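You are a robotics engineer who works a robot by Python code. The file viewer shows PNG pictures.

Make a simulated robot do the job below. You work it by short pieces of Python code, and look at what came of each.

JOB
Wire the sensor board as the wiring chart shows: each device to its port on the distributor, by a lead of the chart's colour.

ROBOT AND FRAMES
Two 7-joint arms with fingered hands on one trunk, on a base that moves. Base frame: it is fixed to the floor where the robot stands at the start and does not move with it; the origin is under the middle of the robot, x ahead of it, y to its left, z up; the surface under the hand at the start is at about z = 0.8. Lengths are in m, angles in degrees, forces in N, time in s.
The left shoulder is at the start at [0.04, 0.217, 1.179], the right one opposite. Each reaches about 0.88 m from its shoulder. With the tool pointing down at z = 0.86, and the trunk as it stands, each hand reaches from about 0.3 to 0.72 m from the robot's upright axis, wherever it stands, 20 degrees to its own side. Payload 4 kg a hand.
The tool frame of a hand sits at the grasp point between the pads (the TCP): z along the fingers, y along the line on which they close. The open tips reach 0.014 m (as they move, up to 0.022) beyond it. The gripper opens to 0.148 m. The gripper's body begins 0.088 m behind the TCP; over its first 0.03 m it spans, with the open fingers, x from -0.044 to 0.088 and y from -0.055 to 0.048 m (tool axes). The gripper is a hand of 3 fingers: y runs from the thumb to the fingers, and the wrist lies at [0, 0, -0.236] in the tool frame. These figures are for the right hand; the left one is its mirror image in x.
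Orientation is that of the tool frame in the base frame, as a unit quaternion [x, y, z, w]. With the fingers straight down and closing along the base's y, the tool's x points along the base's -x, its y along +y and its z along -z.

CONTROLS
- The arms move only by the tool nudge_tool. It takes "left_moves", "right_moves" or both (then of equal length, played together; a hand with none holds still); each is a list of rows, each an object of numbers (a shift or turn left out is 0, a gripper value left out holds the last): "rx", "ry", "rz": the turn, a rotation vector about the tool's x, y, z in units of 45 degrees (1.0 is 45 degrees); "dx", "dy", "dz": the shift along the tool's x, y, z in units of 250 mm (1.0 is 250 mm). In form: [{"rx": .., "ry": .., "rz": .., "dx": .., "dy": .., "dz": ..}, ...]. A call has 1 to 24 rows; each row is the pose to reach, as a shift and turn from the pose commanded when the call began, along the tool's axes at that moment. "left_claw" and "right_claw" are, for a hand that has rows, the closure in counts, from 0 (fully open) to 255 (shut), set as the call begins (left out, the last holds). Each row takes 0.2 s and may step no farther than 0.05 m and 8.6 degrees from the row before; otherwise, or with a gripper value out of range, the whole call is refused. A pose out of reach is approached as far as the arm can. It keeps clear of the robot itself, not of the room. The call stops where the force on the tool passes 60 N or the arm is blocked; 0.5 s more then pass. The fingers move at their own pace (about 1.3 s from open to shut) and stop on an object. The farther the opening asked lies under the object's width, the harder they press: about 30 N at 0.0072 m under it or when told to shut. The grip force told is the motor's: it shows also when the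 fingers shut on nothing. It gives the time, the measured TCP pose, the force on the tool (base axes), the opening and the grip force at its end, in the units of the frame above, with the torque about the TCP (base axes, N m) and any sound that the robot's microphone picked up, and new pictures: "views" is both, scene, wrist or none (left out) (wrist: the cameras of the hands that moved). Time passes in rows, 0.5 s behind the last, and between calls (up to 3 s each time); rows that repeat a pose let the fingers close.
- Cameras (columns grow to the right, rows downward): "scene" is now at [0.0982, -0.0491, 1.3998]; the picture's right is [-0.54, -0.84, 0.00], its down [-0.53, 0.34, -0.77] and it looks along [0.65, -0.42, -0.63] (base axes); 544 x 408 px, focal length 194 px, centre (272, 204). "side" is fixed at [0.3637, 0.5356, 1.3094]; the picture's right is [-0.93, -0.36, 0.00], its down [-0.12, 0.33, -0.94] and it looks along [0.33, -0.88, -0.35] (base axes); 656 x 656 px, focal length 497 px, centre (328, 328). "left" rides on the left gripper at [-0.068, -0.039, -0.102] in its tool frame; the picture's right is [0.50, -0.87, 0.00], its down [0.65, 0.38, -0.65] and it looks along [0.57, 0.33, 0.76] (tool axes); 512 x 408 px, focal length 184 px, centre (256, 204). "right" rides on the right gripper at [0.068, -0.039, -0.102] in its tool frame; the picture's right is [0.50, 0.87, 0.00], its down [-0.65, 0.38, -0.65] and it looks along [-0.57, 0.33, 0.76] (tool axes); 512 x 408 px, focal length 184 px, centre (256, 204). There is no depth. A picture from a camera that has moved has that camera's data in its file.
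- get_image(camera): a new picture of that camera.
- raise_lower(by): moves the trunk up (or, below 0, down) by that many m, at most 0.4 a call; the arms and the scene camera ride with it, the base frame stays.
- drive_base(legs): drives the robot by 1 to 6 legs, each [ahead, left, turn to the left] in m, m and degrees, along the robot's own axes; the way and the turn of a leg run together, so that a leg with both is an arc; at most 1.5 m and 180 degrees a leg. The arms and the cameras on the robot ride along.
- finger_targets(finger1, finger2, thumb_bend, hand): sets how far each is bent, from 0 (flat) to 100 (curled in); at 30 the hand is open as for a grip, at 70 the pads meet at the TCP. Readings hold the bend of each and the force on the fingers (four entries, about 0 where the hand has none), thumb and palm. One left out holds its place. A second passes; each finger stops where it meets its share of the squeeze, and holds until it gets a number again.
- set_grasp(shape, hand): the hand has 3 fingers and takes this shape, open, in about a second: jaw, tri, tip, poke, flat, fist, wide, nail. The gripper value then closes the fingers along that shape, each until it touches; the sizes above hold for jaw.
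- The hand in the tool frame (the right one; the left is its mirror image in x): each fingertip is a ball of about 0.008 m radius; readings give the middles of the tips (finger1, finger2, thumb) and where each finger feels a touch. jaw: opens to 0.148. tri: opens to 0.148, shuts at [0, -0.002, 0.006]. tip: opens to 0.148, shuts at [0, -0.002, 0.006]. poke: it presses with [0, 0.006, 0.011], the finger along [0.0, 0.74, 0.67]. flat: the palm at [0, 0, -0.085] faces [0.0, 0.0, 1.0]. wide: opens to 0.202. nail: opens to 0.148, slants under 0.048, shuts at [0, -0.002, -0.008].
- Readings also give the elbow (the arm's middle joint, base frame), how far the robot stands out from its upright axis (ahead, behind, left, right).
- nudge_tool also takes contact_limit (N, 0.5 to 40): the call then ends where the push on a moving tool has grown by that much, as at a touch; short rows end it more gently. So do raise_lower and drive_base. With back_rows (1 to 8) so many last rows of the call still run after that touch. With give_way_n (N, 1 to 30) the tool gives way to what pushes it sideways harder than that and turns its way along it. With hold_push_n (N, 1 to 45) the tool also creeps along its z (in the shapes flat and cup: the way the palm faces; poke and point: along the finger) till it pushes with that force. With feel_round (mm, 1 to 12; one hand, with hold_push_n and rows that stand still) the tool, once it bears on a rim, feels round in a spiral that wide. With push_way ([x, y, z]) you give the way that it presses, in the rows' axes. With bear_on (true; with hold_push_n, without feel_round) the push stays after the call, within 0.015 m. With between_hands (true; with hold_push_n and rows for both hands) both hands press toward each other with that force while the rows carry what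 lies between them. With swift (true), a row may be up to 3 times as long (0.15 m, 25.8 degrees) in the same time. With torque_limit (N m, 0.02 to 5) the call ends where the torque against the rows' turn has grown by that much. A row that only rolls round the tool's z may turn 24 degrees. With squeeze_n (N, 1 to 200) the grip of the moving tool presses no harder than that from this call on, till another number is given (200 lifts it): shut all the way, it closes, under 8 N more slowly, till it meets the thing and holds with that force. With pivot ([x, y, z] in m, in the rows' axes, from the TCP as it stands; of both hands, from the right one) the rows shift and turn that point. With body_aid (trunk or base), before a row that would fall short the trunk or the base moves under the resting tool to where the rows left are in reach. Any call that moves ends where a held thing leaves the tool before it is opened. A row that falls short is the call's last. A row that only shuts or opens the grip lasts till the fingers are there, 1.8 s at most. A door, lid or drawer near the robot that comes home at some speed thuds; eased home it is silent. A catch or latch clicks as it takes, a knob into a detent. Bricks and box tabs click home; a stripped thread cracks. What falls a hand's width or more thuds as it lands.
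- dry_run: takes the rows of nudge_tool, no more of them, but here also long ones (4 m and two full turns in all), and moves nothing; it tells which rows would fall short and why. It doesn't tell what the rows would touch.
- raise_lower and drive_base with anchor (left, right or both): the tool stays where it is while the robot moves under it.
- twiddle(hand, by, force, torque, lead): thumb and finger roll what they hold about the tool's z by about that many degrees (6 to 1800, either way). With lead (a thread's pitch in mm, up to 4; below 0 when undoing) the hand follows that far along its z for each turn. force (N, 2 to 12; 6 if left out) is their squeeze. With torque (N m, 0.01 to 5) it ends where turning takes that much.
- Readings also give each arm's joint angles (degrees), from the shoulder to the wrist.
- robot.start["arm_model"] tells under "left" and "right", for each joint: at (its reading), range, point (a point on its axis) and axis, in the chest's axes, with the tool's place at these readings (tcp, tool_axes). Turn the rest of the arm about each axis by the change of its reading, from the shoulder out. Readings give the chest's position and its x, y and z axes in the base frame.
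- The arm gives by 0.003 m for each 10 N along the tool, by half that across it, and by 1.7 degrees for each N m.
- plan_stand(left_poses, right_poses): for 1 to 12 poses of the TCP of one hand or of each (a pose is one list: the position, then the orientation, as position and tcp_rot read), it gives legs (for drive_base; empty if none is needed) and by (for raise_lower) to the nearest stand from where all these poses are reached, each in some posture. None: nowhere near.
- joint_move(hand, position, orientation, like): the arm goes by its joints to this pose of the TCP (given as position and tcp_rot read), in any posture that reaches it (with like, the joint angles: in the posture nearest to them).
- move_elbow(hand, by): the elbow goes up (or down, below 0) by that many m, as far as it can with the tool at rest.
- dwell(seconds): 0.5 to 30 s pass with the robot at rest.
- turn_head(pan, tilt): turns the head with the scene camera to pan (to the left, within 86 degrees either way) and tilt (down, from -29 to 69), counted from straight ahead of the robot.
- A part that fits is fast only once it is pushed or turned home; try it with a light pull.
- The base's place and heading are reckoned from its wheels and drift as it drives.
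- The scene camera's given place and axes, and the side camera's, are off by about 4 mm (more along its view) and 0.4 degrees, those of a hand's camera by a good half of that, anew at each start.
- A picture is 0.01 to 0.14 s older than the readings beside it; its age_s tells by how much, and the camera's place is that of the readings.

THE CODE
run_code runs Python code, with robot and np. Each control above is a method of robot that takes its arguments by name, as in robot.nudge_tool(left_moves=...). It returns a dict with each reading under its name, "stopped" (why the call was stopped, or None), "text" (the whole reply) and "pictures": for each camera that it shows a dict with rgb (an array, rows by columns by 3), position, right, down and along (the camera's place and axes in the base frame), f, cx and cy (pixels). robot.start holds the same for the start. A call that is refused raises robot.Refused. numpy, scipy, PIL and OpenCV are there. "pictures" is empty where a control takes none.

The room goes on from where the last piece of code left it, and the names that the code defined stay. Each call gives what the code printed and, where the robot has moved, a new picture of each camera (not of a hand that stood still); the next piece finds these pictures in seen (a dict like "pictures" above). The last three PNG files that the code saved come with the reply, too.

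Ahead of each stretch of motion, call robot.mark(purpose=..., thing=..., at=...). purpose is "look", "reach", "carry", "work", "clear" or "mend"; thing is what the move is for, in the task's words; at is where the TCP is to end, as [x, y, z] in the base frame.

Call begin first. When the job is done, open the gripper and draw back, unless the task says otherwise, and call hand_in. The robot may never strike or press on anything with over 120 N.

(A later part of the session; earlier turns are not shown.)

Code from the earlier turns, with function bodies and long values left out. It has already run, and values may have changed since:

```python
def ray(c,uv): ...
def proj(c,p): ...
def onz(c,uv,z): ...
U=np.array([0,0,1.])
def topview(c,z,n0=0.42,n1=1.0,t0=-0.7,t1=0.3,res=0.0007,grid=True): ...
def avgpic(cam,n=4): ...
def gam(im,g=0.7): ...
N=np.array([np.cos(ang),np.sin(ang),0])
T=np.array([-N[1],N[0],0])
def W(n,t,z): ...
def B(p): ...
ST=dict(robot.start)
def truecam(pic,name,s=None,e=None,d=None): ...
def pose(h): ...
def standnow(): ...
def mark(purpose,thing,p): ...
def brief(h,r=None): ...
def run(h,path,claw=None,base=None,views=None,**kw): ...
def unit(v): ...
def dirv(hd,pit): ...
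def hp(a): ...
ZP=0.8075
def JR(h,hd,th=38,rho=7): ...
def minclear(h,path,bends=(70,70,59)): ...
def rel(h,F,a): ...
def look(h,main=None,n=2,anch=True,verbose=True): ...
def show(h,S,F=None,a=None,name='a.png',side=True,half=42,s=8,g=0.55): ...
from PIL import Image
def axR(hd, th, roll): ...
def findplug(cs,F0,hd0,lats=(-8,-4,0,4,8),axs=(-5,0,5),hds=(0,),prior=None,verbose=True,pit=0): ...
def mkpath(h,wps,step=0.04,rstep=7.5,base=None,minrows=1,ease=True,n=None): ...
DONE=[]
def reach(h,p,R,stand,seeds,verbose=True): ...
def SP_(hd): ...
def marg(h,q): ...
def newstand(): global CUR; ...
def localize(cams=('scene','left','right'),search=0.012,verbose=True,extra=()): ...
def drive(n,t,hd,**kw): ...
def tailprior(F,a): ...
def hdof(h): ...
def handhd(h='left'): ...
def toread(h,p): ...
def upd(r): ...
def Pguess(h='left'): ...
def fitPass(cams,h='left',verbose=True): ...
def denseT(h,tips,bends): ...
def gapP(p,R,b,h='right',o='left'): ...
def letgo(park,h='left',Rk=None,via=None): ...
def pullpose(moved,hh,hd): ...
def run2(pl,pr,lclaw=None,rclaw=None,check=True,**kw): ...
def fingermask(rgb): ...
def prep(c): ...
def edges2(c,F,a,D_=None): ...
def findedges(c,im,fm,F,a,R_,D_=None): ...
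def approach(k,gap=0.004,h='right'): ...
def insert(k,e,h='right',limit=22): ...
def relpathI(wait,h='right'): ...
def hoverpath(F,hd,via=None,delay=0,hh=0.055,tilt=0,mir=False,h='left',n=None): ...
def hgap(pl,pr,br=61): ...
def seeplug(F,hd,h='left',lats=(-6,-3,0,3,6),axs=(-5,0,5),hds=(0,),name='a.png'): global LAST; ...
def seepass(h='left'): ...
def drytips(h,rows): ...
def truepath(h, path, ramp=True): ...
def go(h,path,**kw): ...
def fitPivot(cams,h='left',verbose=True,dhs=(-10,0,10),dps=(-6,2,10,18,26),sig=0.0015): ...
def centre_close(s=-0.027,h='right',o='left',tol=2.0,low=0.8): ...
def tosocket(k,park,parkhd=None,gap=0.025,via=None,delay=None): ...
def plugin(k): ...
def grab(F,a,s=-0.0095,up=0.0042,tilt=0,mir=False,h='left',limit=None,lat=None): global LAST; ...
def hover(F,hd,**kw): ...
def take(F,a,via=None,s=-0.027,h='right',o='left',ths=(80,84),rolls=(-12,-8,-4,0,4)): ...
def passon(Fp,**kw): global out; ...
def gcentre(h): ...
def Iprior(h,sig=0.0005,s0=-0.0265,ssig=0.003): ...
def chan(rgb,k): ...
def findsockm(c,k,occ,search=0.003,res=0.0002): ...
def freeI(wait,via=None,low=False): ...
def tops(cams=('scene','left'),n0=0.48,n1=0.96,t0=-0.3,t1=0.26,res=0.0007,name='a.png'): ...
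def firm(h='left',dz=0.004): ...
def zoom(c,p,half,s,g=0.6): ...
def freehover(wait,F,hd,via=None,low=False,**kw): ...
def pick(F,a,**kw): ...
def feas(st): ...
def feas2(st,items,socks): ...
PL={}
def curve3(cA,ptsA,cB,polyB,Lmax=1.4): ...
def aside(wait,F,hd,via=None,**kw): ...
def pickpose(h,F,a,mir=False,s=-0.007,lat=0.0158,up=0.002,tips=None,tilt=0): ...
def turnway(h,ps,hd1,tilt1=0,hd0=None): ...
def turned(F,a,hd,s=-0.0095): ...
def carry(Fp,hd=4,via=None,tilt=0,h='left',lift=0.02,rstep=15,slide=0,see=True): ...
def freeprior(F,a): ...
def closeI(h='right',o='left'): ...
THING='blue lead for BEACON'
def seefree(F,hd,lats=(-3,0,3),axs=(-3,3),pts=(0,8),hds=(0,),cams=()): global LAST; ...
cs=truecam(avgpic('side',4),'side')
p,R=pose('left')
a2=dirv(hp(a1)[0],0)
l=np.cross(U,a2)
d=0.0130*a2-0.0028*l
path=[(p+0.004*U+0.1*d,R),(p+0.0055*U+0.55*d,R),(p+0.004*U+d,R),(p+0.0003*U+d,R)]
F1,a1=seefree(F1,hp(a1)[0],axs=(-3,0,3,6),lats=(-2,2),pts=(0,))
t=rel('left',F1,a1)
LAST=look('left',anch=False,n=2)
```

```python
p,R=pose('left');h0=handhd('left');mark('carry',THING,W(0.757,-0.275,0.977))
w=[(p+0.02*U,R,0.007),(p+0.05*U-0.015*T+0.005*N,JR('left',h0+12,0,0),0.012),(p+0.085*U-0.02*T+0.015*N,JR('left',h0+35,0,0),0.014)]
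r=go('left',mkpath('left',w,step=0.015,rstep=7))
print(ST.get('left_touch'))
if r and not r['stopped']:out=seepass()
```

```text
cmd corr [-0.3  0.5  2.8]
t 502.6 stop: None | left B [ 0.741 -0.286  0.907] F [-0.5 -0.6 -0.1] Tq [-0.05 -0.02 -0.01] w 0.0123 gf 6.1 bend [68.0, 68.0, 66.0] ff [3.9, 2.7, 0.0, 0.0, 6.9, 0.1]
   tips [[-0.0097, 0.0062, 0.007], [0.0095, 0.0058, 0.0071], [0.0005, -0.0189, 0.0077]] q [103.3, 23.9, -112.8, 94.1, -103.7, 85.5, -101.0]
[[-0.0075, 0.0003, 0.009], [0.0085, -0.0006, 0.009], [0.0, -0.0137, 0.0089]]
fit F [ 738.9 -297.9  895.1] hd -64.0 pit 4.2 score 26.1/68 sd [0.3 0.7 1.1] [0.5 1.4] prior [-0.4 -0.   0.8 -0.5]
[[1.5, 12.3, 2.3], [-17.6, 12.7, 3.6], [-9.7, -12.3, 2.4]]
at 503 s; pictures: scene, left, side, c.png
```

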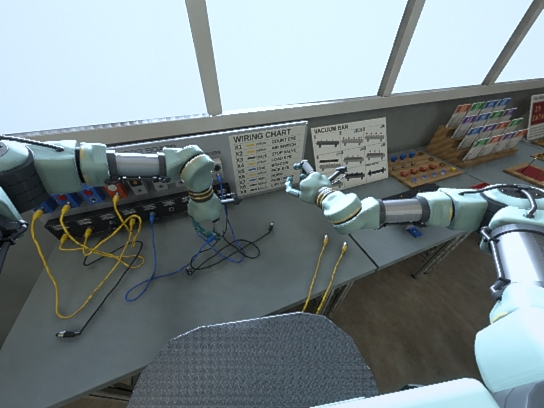

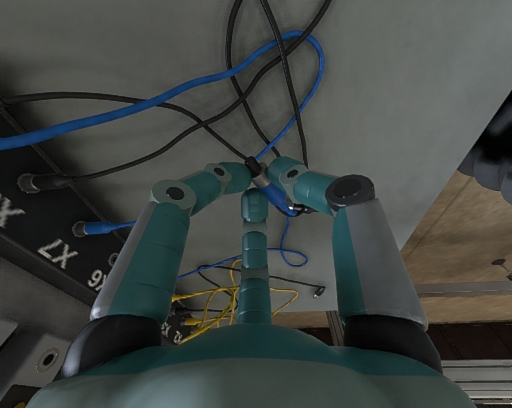

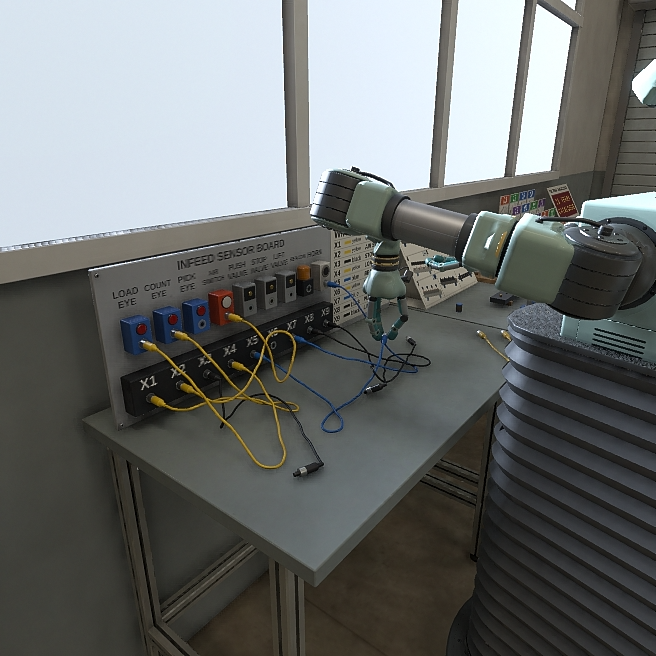

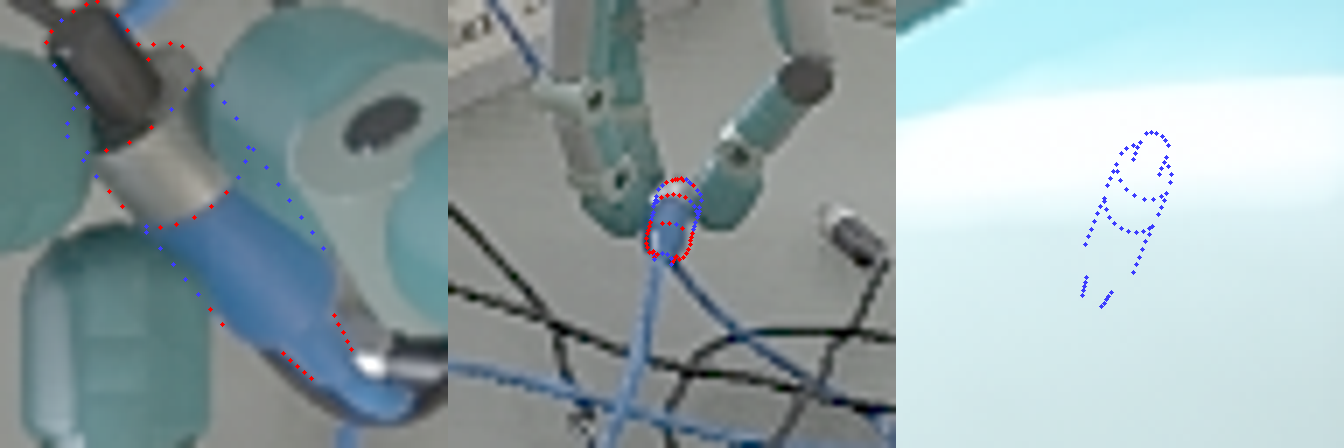

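```python
def carryon(Fp,hd=3):
    p0,R0=pose('left');Rp=JR('left',hd,0,0);pp=Fp-Rp@np.array([-0.008,-0.006,0.0095])
    path=mkpath('left',[(pp,Rp)],step=0.025,rstep=7.5);g=hgap(path,[pose('right')]);print(len(path),g,minclear('left',path))
    mark('carry',THING,pp);r=go('left',path)
    if r is None or r['stopped']:return None
    print(ST.get('left_touch'));return seepass()
out=carryon(W(0.765,-0.275,0.966))
ok=False
if out and abs(hp(out[1])[1])<18:
    ok=take(*out,via=[(W(0.735,-0.43,1.025),axR(4,80,0)),(W(0.68,-0.33,0.995),axR(4,80,0))])
print(ok)
```

```text
11 135 {'dist': 168.9, 'dev': 116.9, 'plate': 143.9, 'table': 105.6}
cmd corr [ 0.1 -0.7  2.2]
t 505.2 stop: None | left B [ 0.756 -0.271  0.977] F [ 0.5 -0.2 -0.2] Tq [0.01 0.   0.  ] w 0.0122 gf 6.9 bend [68.0, 68.0, 66.0] ff [3.8, 2.8, 0.0, 0.1, 6.8, 0.0]
   tips [[-0.0097, 0.0062, 0.007], [0.0095, 0.0058, 0.0071], [0.0005, -0.0189, 0.0077]] q [108.2, 26.6, -107.9, 91.3, -103.1, 96.1, -41.2]
[[-0.0084, 0.0014, 0.0087], [0.0096, 0.0001, 0.0093], [0.0, -0.0131, 0.0086]]
fit F [ 765.4 -276.8  966.4] hd 4.6 pit 6.6 score 29.1/68 sd [0.6 0.5 1.1] [0.4 1.2] prior [-0.2 -0.4  0.8 -0.6]
[[1.1, 12.5, 2.0], [-18.0, 12.6, 4.1], [-9.7, -12.4, 2.5]]
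th,roll (80, 0) rows 12 gap 2.9 (np.float64(-0.7), 41, 64)
cmd corr [-1.1 -1.7 -0.2]
t 510.2 stop: None | right B [ 0.731 -0.278  0.962] F [-0.2  0.3  0.6] Tq [-0.02  0.03 -0.02] w 0.0324 gf 0.1 bend [61.0, 61.0, 61.0] ff [0.0, 0.0, 0.1, 0.0, 0.0, 0.1]
   tips [[0.0213, 0.0127, 0.0062], [-0.021, 0.012, 0.0064], [-0.0001, -0.0251, 0.006]] q [68.2, 5.5, -106.2, 116.9, 15.6, -120.3, -43.6]
fit F [ 763.8 -276.2  966.4] hd 4.8 pit 4.9 score 34.4/72 sd [1.1 0.5 0.4] [0.9 0.6] prior [0.1 0.3 0.1 0.2]
[[-27.6, -22.8, -12.7], [-27.0, 19.5, -12.2], [-23.2, -1.2, 24.8]] mean [-25.9  -1.5   0.8]
t 511.7 stop: None | right B [ 0.732 -0.279  0.961] F [ 0.4  0.  -0.5] Tq [ 0.03  0.02 -0.01] w 0.0113 gf 17.8 bend [70.0, 66.0, 67.0] ff [13.6, 15.8, 0.0, 0.1, 15.4, 0.0]
   tips [[0.009, 0.0046, 0.0049], [-0.0125, 0.0071, 0.0061], [-0.0001, -0.0119, 0.0055]] q [68.2, 5.5, -106.2, 116.8, 15.6, -120.2, -43.5]
[[0.0041, 0.0024, 0.0053], [-0.0091, 0.0048, 0.0051], [-0.0016, -0.0066, 0.0057]]
t 511.7 stop: None | left B [ 0.756 -0.269  0.975] F [-1.1  0.1 -1.7] Tq [-0.02 -0.02 -0.01] w 0.0122 gf 6.5 bend [68.0, 68.0, 66.0] ff [3.2, 3.2, 0.0, 0.0, 6.7, 0.1]
   tips [[-0.0097, 0.0062, 0.007], [0.0095, 0.0058, 0.0071], [0.0005, -0.0189, 0.0077]] q [108.1, 26.6, -107.9, 91.4, -103.1, 96.0, -41.2]
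tip radii [10.1 14.4 11.9]
True
at 512 s; pictures: scene, right, left, side, c.png, a.png
```

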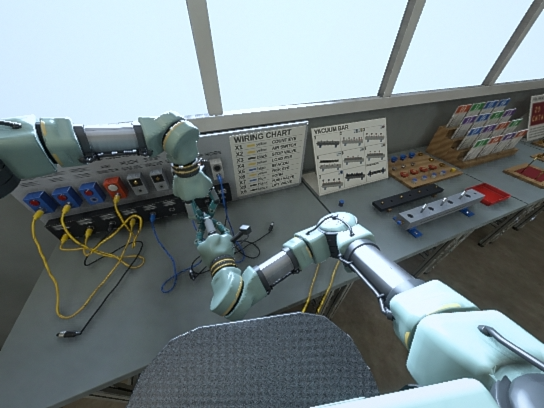

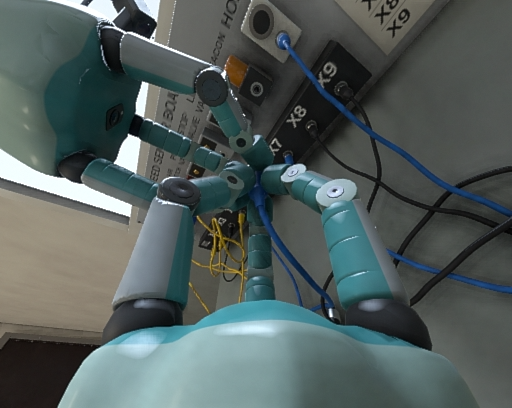

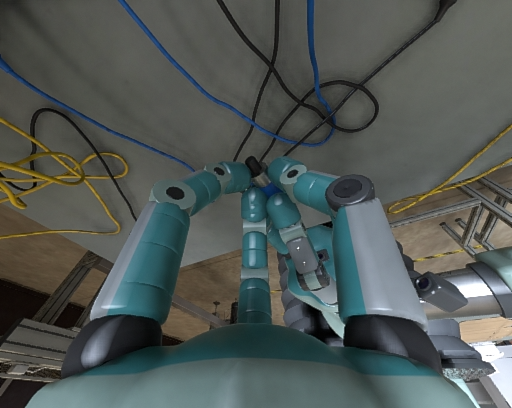

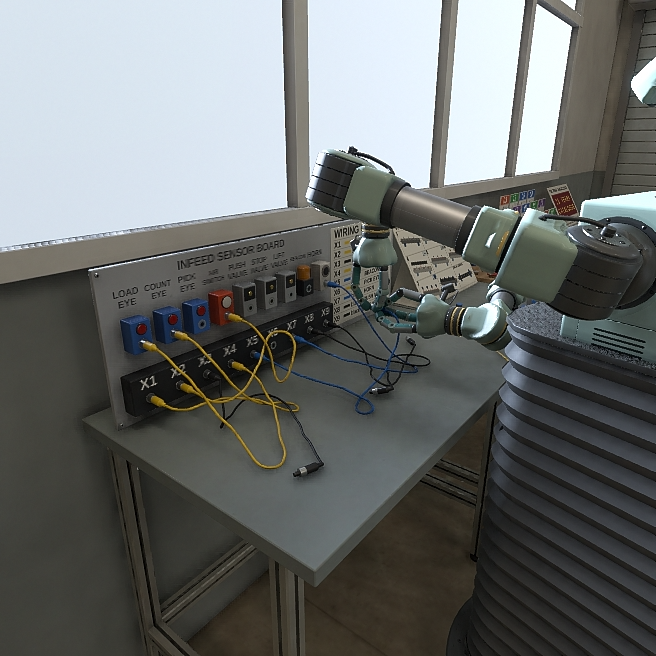

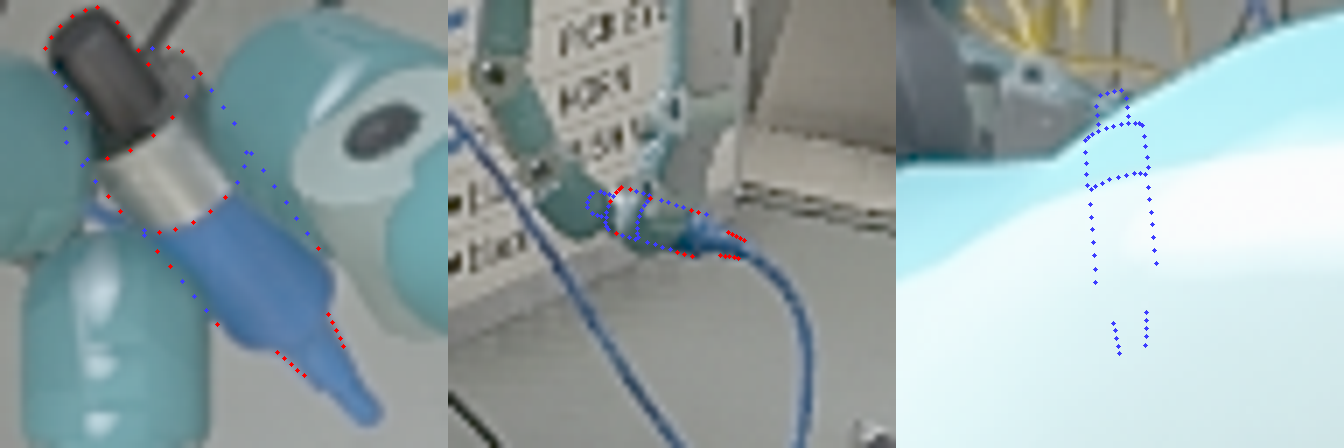

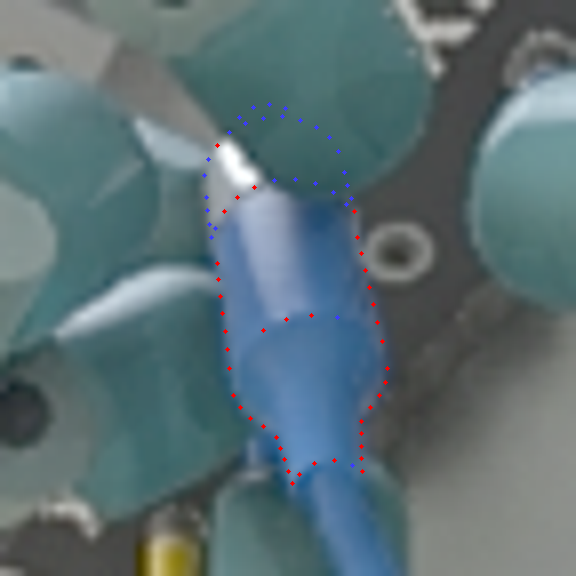

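```python
e=tosocket('BEACON',W(0.72,-0.19,1.14),parkhd=0);print(e)
```

```text
t 514.1 stop: stopped in row 3 (left hand): the held thing left the tool; the commanded pose is now the measured one | left B [ 0.76  -0.265  0.984] F [ 0.6  0.1 -0.6] Tq [-0.01 -0.    0.  ] w 0.0239 gf 0.1 bend [69.0, 69.0, 57.0] ff [0.1, 0.0, 0.1, 0.0, 0.1, 0.0]
   tips [[-0.0092, 0.0052, 0.0064], [0.0085, 0.004, 0.006], [0.0004, -0.0321, 0.0062]] q [109.0, 26.7, -108.0, 90.4, -102.5, 96.9, -42.9]
fit F [ 763.  -275.8  963.9] hd 1.9 pit 2.8 score 27.8/72 sd [0.7 0.2 0.3] [0.5 0.5] prior [-1.4 -1.8  0.1]
  in tool: F [-1.3 -2.4 31.8] a [ 0.044 -0.08   0.996] tip [-0.8 -3.1 41.4]
cmd corr [-0.2 -1.7  1.6]
delay 3 gap 30 {'dist': 76.1, 'dev': 46.6, 'plate': 86.6, 'table': 119.7}
t 517.9 stop: None | left B [ 0.72  -0.191  1.141] F [0.2 0.4 0.3] Tq [-0.03  0.01 -0.01] w 0.0231 gf 0.1 bend [69.0, 69.0, 57.0] ff [0.1, 0.0, 0.0, 0.0, 0.0, 0.1]
   tips [[-0.0092, 0.0052, 0.0064], [0.0085, 0.004, 0.006], [-0.0001, -0.032, 0.006]] q [128.9, 35.4, -108.6, 94.5, -96.4, 113.9, -58.8]
t 517.9 stop: None | right B [ 0.892 -0.289  0.97 ] F [-0.2  0.2  0.4] Tq [-0.01  0.04 -0.03] w 0.0113 gf 25.0 bend [70.0, 66.0, 67.0] ff [18.6, 26.2, 0.1, 0.0, 23.2, 0.1]
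   tips [[0.0085, 0.0054, 0.0041], [-0.0125, 0.0071, 0.0061], [0.0006, -0.0109, 0.0047]] q [81.4, -0.5, -110.3, 84.9, 14.6, -84.8, -45.0]
fit F [ 923.5 -286.2  970.3] hd 0.1 pit 0.1 score 27.3/72 sd [0.7 0.2 0.3] [0.5 0.5] prior [0.5 0.1 0.4]
  in tool: F [-1.4 -2.  31. ] a [ 0.043 -0.078  0.996] tip [-1.  -2.8 40.6]
anchor BEACON(0.95 1.4 -0.8) shift [ 0.7 -1.1  0.6]
tip-socket [-25.1  -0.8   0.6] hd,pit [0.1 0.1]
[-25.121  -0.798   0.633]
at 518 s; pictures: scene, right, left, side, c.png, b.png
```

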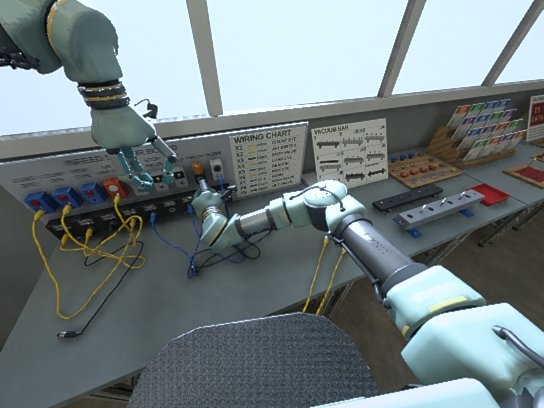

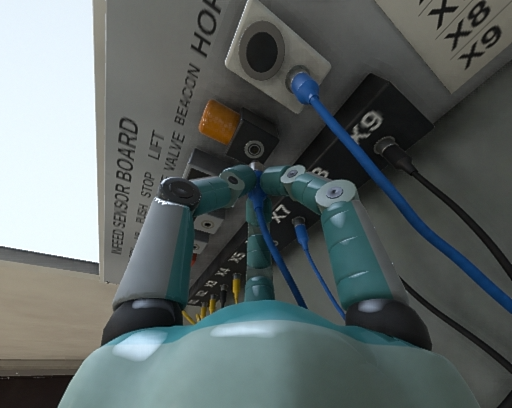

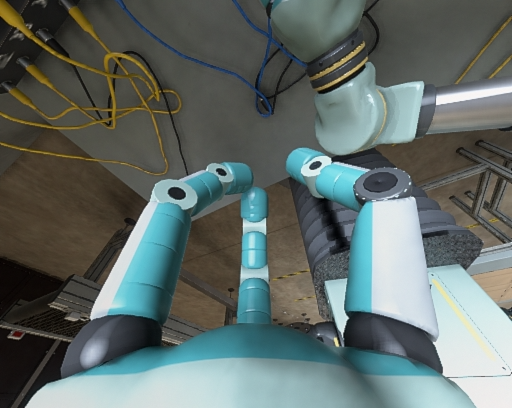

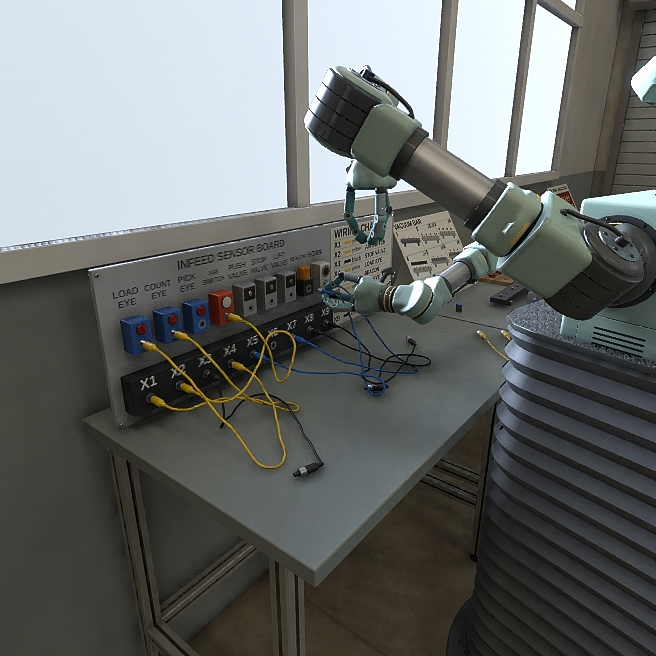

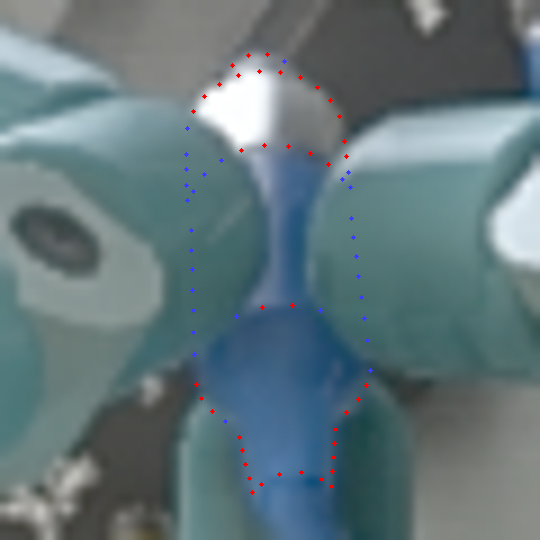

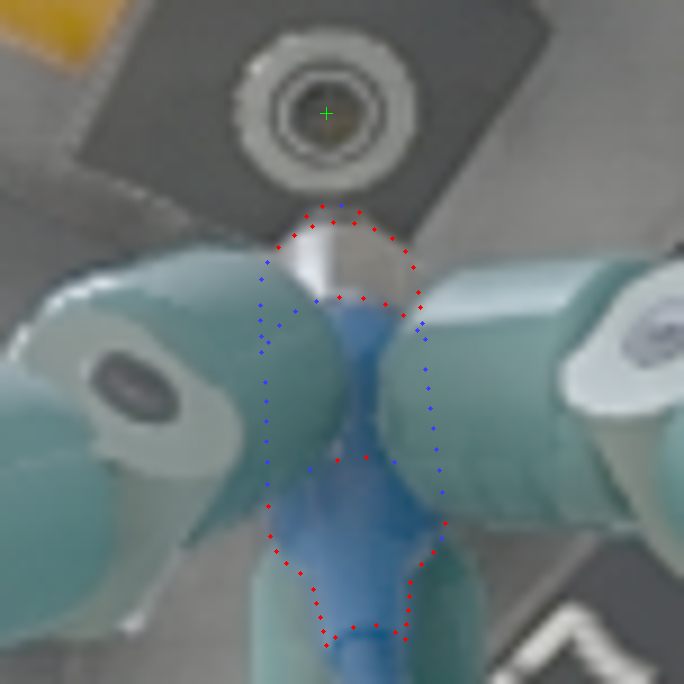

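```python
ok=plugin('BEACON');print(ok,DONE)
```

```text
t 519.4 stop: None | right B [ 0.913 -0.288  0.97 ] F [ 0.   0.  -0.5] Tq [-0.01 -0.01  0.01] w 0.0113 gf 24.4 bend [70.0, 66.0, 67.0] ff [18.6, 26.4, 0.1, 0.1, 23.0, 0.1]
   tips [[0.0085, 0.0054, 0.0041], [-0.0125, 0.0071, 0.0061], [0.0006, -0.0109, 0.0047]] q [82.1, -2.3, -110.9, 79.0, 14.1, -79.2, -45.9]
anchor BEACON(0.85 1.2 0.6) shift [ 0.3 -1.  -0.7]
tip-socket [-4.1  0.5  0.1] hd,pit [ 0.1 -0.3]
t 522.0 stop: stopped in row 9 (right hand): the force on the tool changed by as much as was asked; the commanded pose now lies on the row's line, as far along as the tool got | right B [ 0.926 -0.289  0.971] F [-8.9 -2.8  2.1] Tq [ 0.01 -0.04  0.02] w 0.0121 gf 24.9 bend [70.0, 66.0, 67.0] ff [23.5, 26.1, 0.0, 0.1, 26.5, 0.0]
   tips [[0.0085, 0.0054, 0.0041], [-0.0131, 0.0079, 0.0049], [0.0006, -0.0109, 0.0047]] q [82.2, -3.4, -111.3, 74.8, 12.9, -75.3, -46.5]
['heard: snap']
anchor STOP(0.90 1.4 -0.4) LIFT(0.90 1.2 -0.6) shift [ 0.5 -0.3  0.2]
tip-socket [ 8.8 -0.8  0.5] hd,pit [ 0.2 -0.3]
True ['X1', 'X3', 'X4', 'COUNT', 'X2', 'AIR', 'LOAD', 'X5', 'X7', 'X9', 'HORN', 'X8', 'BEACON']
at 522 s; pictures: scene, right, side, a.png, b.png
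```

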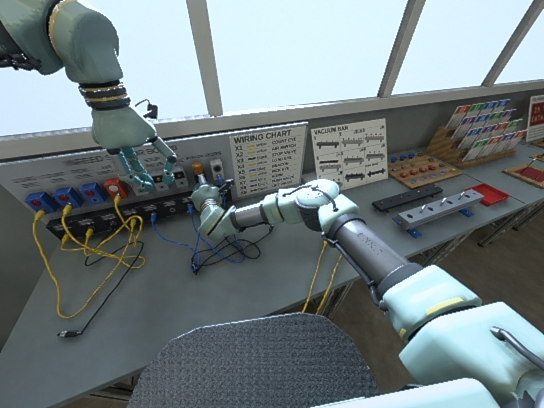

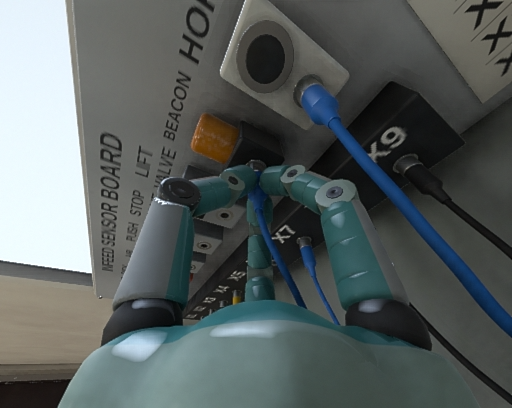

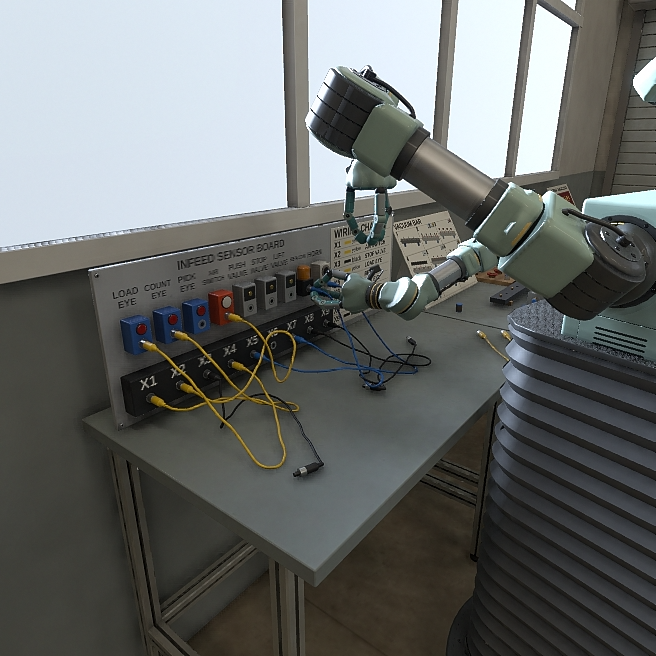

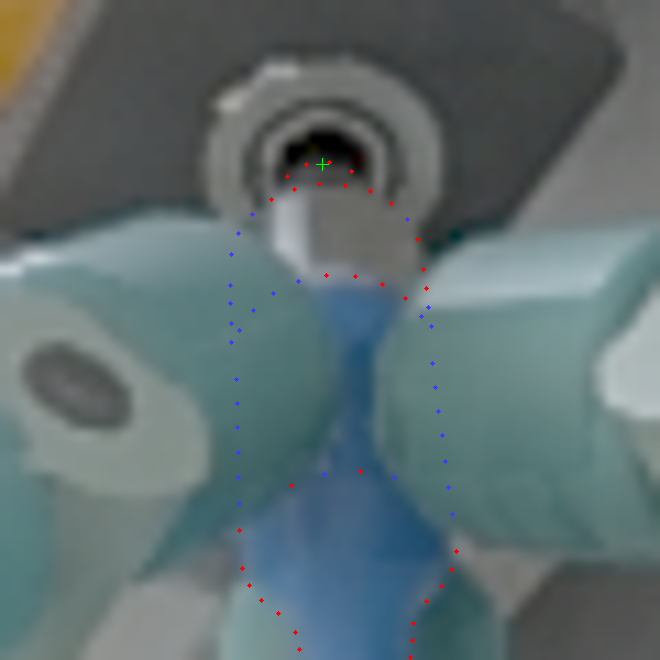

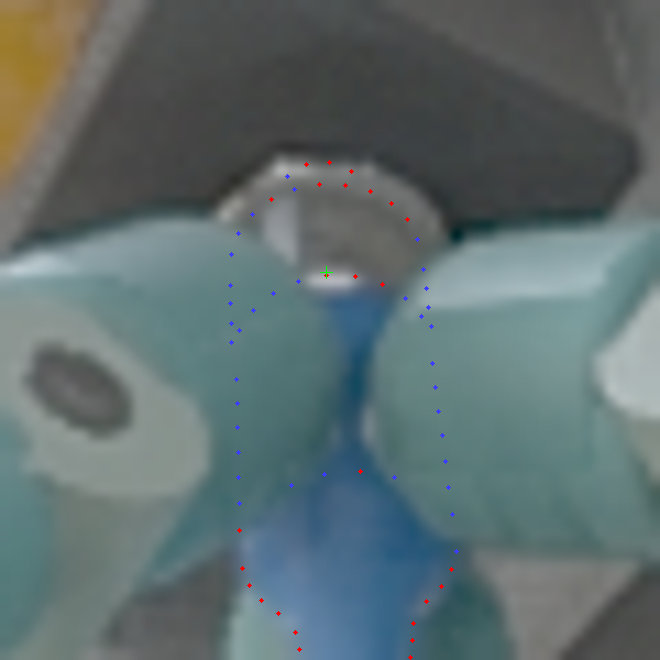

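```python
cs=truecam(avgpic('side',4),'side');cc=truecam(avgpic('scene',4),'scene')
tops(('side','scene'),0.60,0.88,-0.56,-0.12,res=0.0006,name='t1.png')
p0=onz(cs,(411,340),ZP);print(B(p0))
Image.fromarray(np.hstack([zoom(cs,p0,25,12,0.5),zoom(cc,p0,25,12,0.5)])).save('a.png')
```

```text
[ 0.785 -0.506  0.807]
at 522 s; pictures: t1.png, a.png
```

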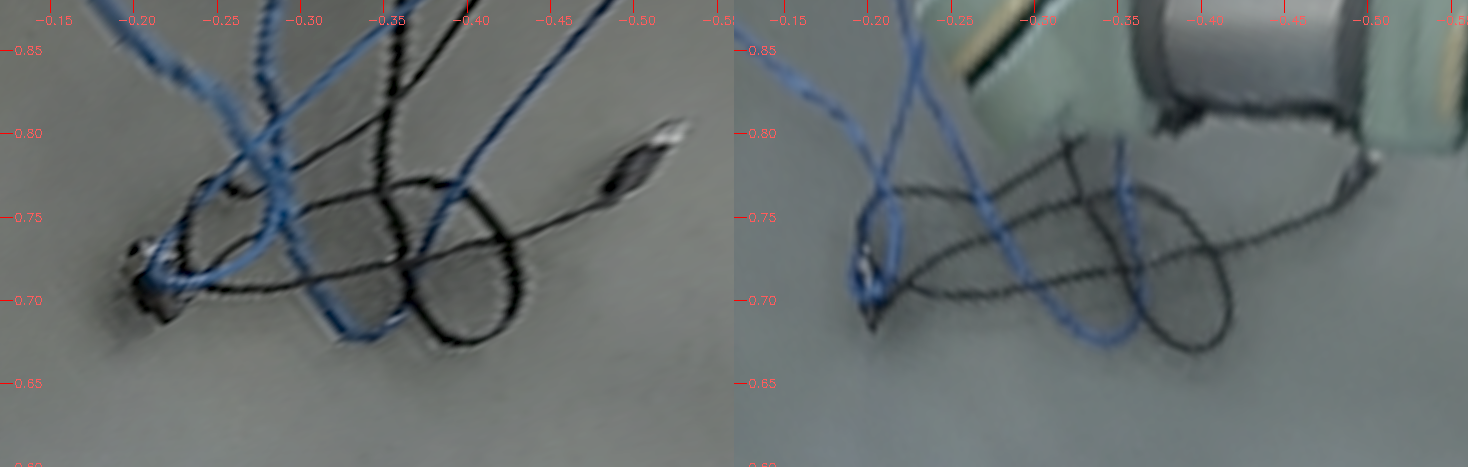

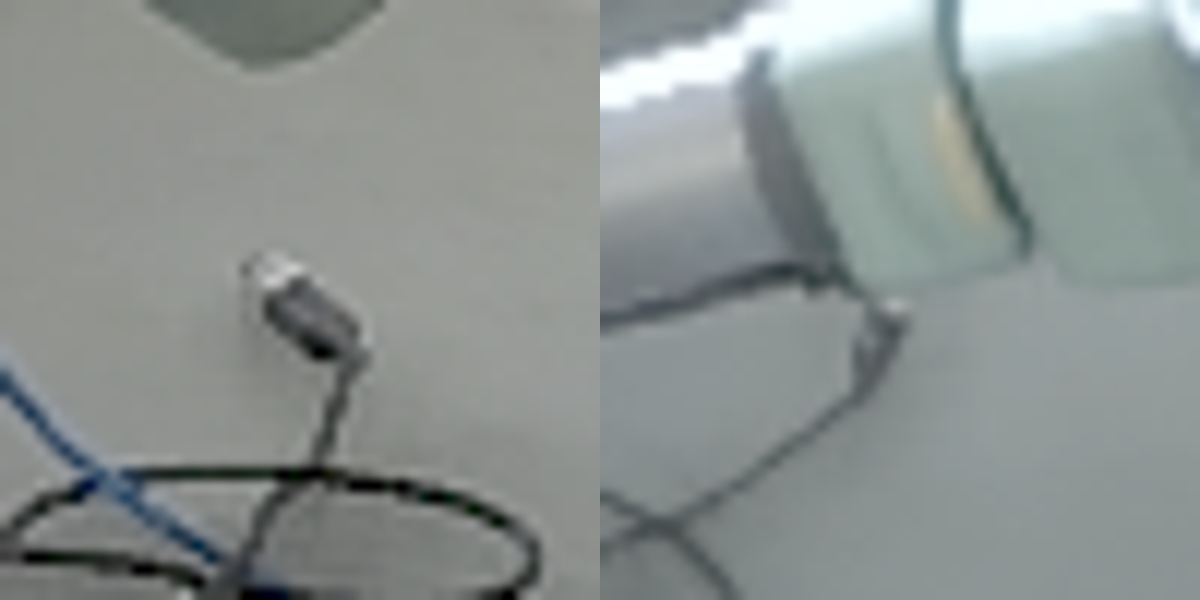

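```python
c,Rc=standnow();print(B(c))
Image.fromarray(np.hstack([np.array(Image.fromarray(gam(cs['rgb'],0.55)).crop((480,280,600,400)).resize((720,720),Image.BICUBIC)),np.array(Image.fromarray(gam(cc['rgb'],0.6)).crop((110,288,350,408)).resize((1440,720),Image.BICUBIC))[:,:900]])).save('a.png')
for z in (0.97,1.0,1.03):
    print(z,[tuple(proj(cs,onz(cc,uv,z)).round(0)) for uv in [(165,345),(198,326),(245,319),(303,314),(325,319)]])
```

```text
[ 0.215 -0.265  1.158]
0.97 [(np.float64(486.0), np.float64(353.0)), (np.float64(493.0), np.float64(342.0)), (np.float64(520.0), np.float64(332.0)), (np.float64(554.0), np.float64(321.0)), (np.float64(571.0), np.float64(319.0))]
1.0 [(np.float64(496.0), np.float64(337.0)), (np.float64(503.0), np.float64(327.0)), (np.float64(528.0), np.float64(318.0)), (np.float64(559.0), np.float64(309.0)), (np.float64(575.0), np.float64(307.0))]
1.03 [(np.float64(507.0), np.float64(320.0)), (np.float64(512.0), np.float64(312.0)), (np.float64(536.0), np.float64(304.0)), (np.float64(565.0), np.float64(296.0)), (np.float64(580.0), np.float64(294.0))]
at 522 s; pictures: a.png
```

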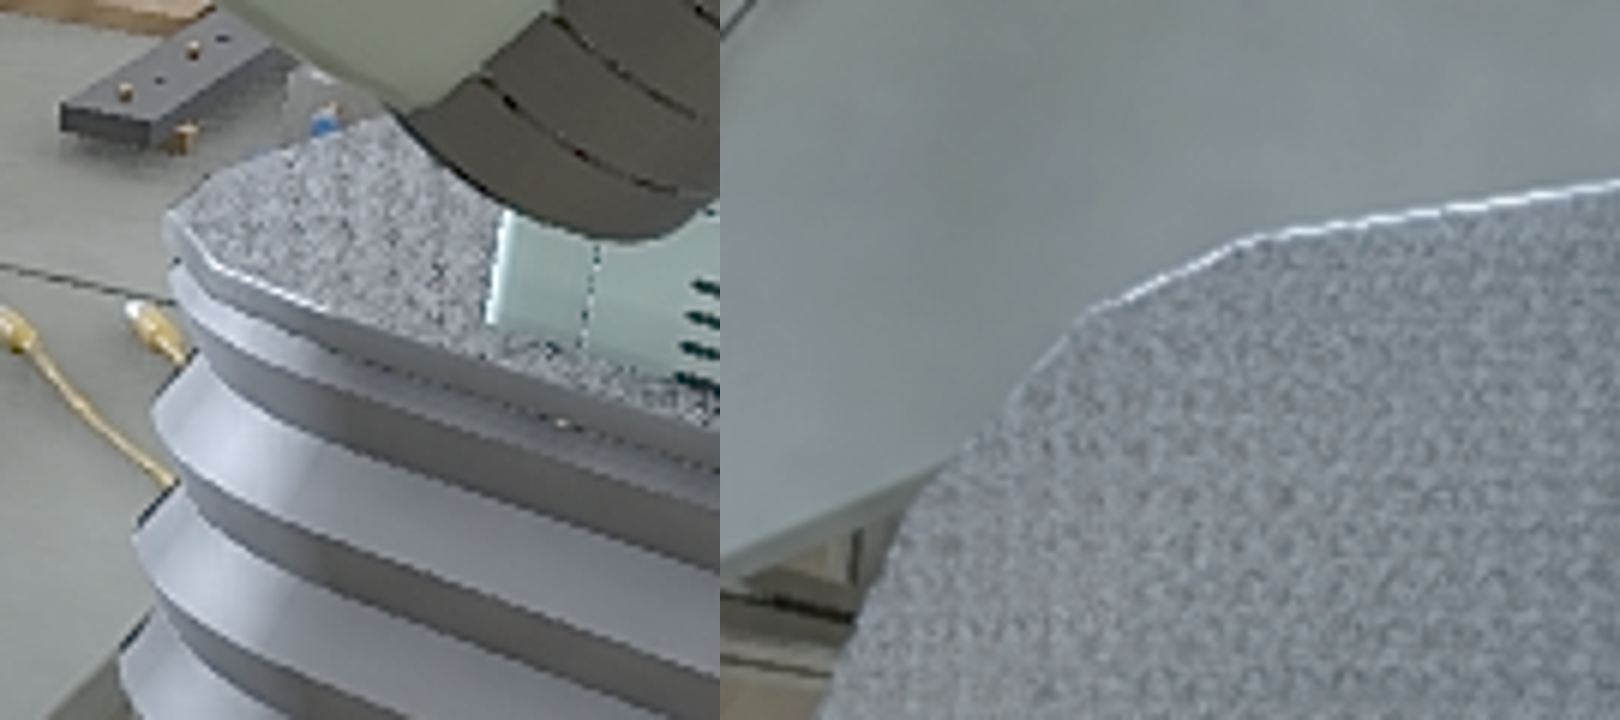

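```python
r=freeI((W(0.65,-0.78,1.06),axR(-20,80,0)),via=[(W(0.80,-0.36,1.03),axR(0,80,0)),(W(0.78,-0.55,1.05),axR(-6,80,0))])
cl=truecam(avgpic('left',5),'left');cc=truecam(avgpic('scene',4),'scene');cs=truecam(avgpic('side',4),'side')
P0=W(0.45,-0.47,0.78);print(proj(cl,P0),proj(cc,P0))
Image.fromarray(np.hstack([zoom(cl,P0,45,7,0.55),zoom(cc,P0,45,7,0.55)])).save('a.png')
Image.fromarray(np.hstack([zoom(cl,W(0.71,-0.23,0.81),45,8,0.5),zoom(cs,W(0.71,-0.23,0.81),30,12,0.5)])).save('b.png')
```

```text
cmd corr [-2.1 -1.3 -0.9]
t 527.1 stop: None | right B [ 0.649 -0.779  1.059] F [-0.2  0.5  0.7] Tq [-0.03 -0.02  0.03] w 0.0334 gf 0.0 bend [61.0, 61.0, 61.0] ff [0.0, 0.0, 0.0, 0.1, 0.0, 0.0]
   tips [[0.0212, 0.0124, 0.0065], [-0.0216, 0.0125, 0.0058], [0.0003, -0.0242, 0.0051]] q [93.0, 80.2, -106.4, 133.6, 15.6, -69.6, -64.8]
hand gap 87 []
[406.907 134.997] [305.995 318.773]
at 527 s; pictures: scene, right, side, a.png, b.png
```

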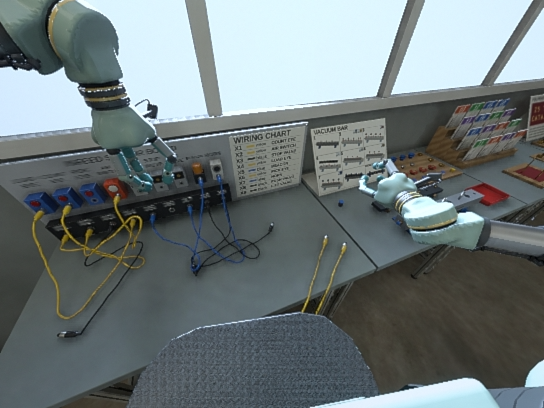

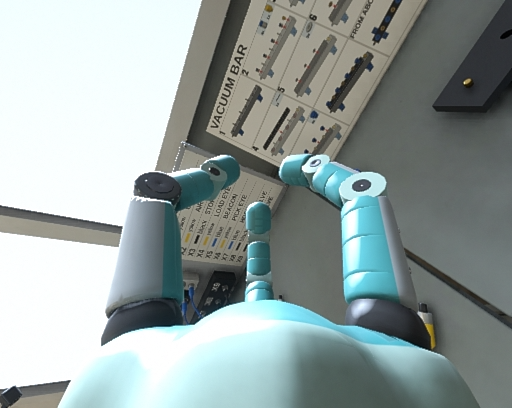

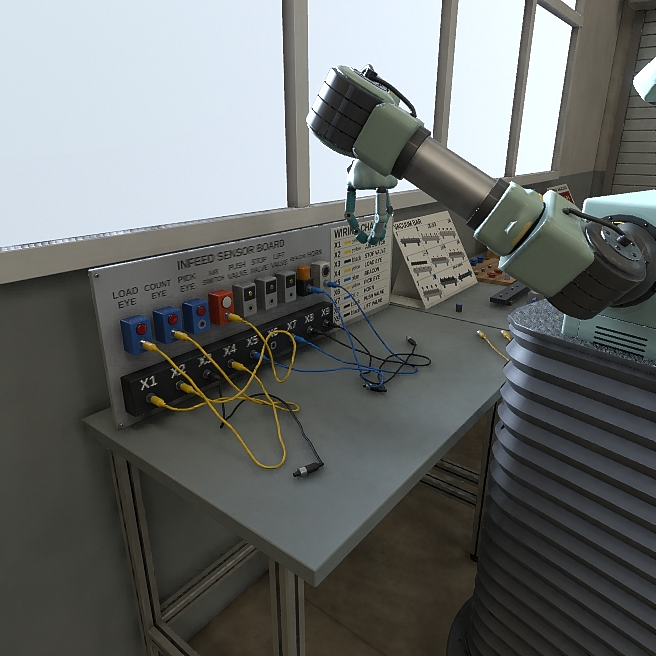

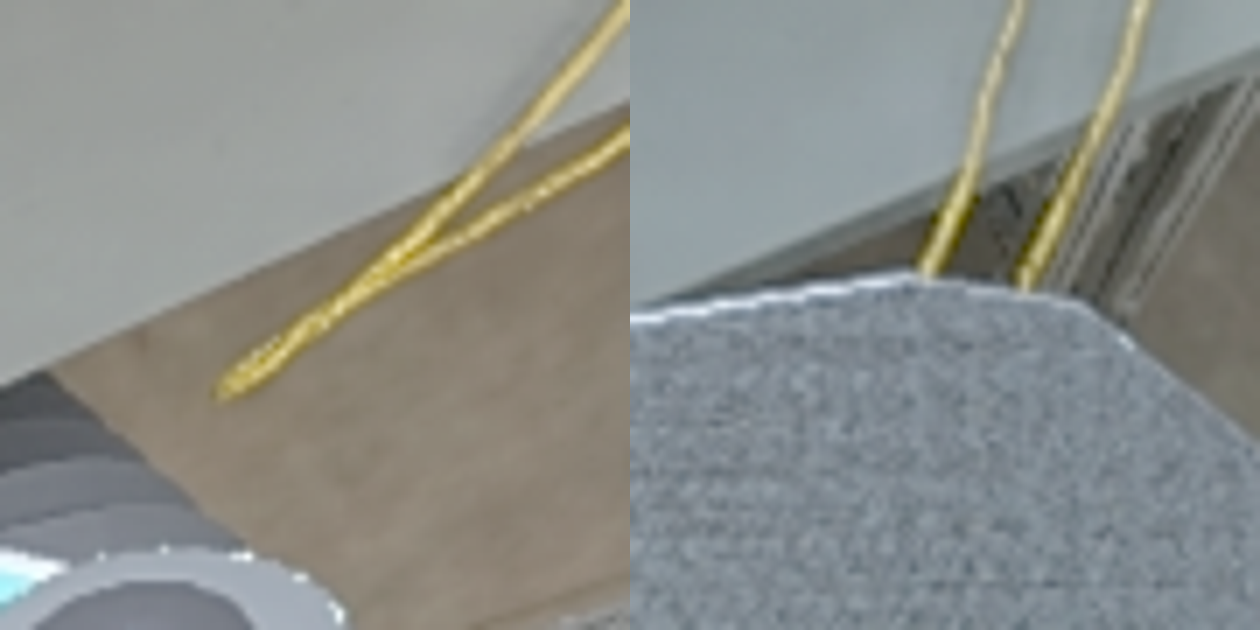

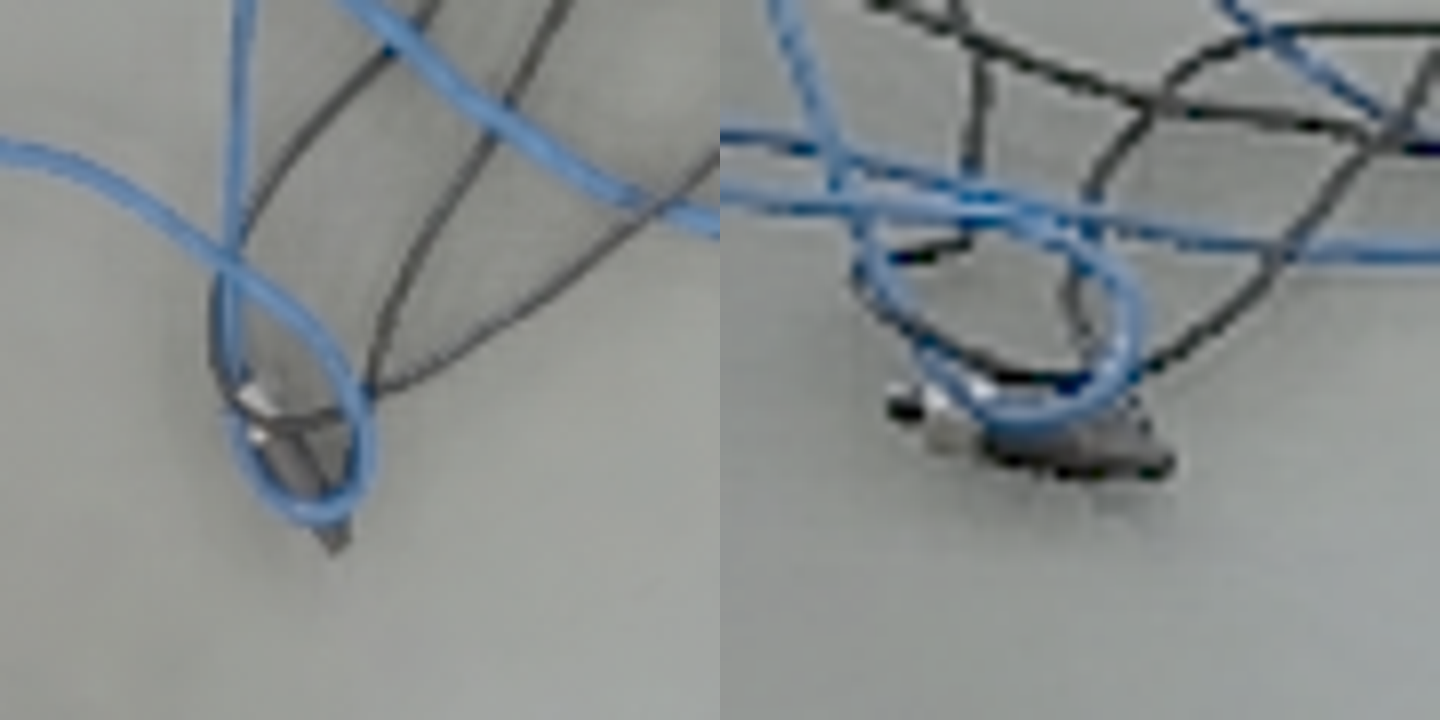

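```python
o1,d1=ray(cl,(392.4,146.4));o2=W(0.763,-0.262,1.221);d2=unit(W(0.455,-0.43,0.806)-o2)
s_=np.linalg.lstsq(np.c_[d1,-d2],o2-o1,rcond=None)[0];print('loop tip',B(o1+s_[0]*d1),B(o2+s_[1]*d2))
o=findplug([cc,cs],W(0.661,-0.672,ZP),-47,lats=(-4,0,4),axs=(-5,0,5));PL['Y4a']=o
F,a=o;it={'Y4a':(B(F)[0],B(F)[1],hp(a)[0],0)}
for st in [(0.21,-0.30,-26,1.157),(0.21,-0.30,-30,1.157),(0.21,-0.31,-30,1.157),(0.205,-0.30,-33,1.157)]:feas2(st,it,[])
```

```text
loop tip [ 0.359 -0.481  0.679] [ 0.36  -0.482  0.678]
fit F [ 0.657 -0.668  0.809] hd -42.2 pit -0.3 k 0.82 score 79.4/106 sd [0.5 0.9 0.5] [1.1 0.9] prior [ 2.  -0.3 -1.2]
(0.21, -0.3, -26, 1.157) Y4a:7(0.623)
(0.21, -0.3, -30, 1.157) Y4a:15(0.609)
(0.21, -0.31, -30, 1.157) Y4a:17(0.600)
(0.205, -0.3, -33, 1.157) Y4a:19(0.600)
at 527 s; pictures: none, as the robot has not moved
```

```python
THING='yellow lead for PICK EYE';F,a=PL['Y4a'];mark('reach',THING,F+0.01*U)
r=drive(0.208,-0.298,-30)
pics=localize(cams=('scene','left'))
c,Rc=standnow();print(B(c),hp(Rc[:,0]),B(pose('left')[0]),handhd('left'),B(pose('right')[0]))
cc=truecam(pics['scene'],'scene');cs=truecam(avgpic('side',3),'side')
F,a=findplug([cc,cs],W(0.659,-0.670,ZP),-46,lats=(-4,0,4),axs=(-5,0,5));hd=hp(a)[0]
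if abs(hd+46)<10:
    r=hover(F*[1,1,0]+ZP*U,hd)
    if r and not r['stopped']:F1,a1=seeplug(F*[1,1,0]+ZP*U,hd)
```

```text
stop None chest [ 0.209 -0.306  1.158] hd -30.3 []
drift [ -7.4  11.7 -10.8] change [-1.9 -1.6  3.1] sd [0.7 4.2 5.5] rms 1.01
s:X6(0.93 -0.4 -1.4) s:PUSH(0.98 -0.2 -1.0) s:STOP(0.98 -0.2 -1.2) s:LIFT(0.99 -0.4 -1.4) l:X6(0.95 0.0 0.8) l:PUSH(0.87 1.6 0.8) l:STOP(0.90 1.2 0.4) l:LIFT(0.90 0.8 0.2)
[ 0.207 -0.308  1.158] (np.float64(-30.154775395565817), np.float64(-0.20626525178167623)) [ 0.712 -0.377  1.142] -16.25975142552663 [ 0.481 -0.921  1.057]
fit F [ 0.659 -0.671  0.808] hd -41.5 pit -0.1 k 0.79 score 78.8/106 sd [0.6 1.1 0.5] [1.2 0.9] prior [ 1.  -0.1 -1.6]
rows 10 hand gap 217 {'dist': 311.5, 'dev': 236.4, 'plate': 239.8, 'table': 65.7}
cmd corr [-2.4 -1.6  0.6]
t 532.1 stop: None | left B [ 0.661 -0.656  0.87 ] F [-0.6 -0.8  0. ] Tq [-0.01 -0.03 -0.03] w 0.0231 gf 0.0 bend [69.0, 69.0, 57.0] ff [0.1, 0.1, 0.0, 0.1, 0.0, 0.0]
   tips [[-0.0092, 0.0052, 0.0064], [0.0085, 0.004, 0.006], [-0.0001, -0.032, 0.006]] q [93.4, -7.1, -109.8, 53.5, -101.7, 90.0, -69.6]
fit F [ 655.  -671.5  807.6] hd -44.6 pit -0.0 score 51.2/68 sd [0.1 0.3 0.7] [0.3 0.9] prior [ 0.2 -0. ]
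at 532 s; pictures: scene, right, left, side, a.png
```

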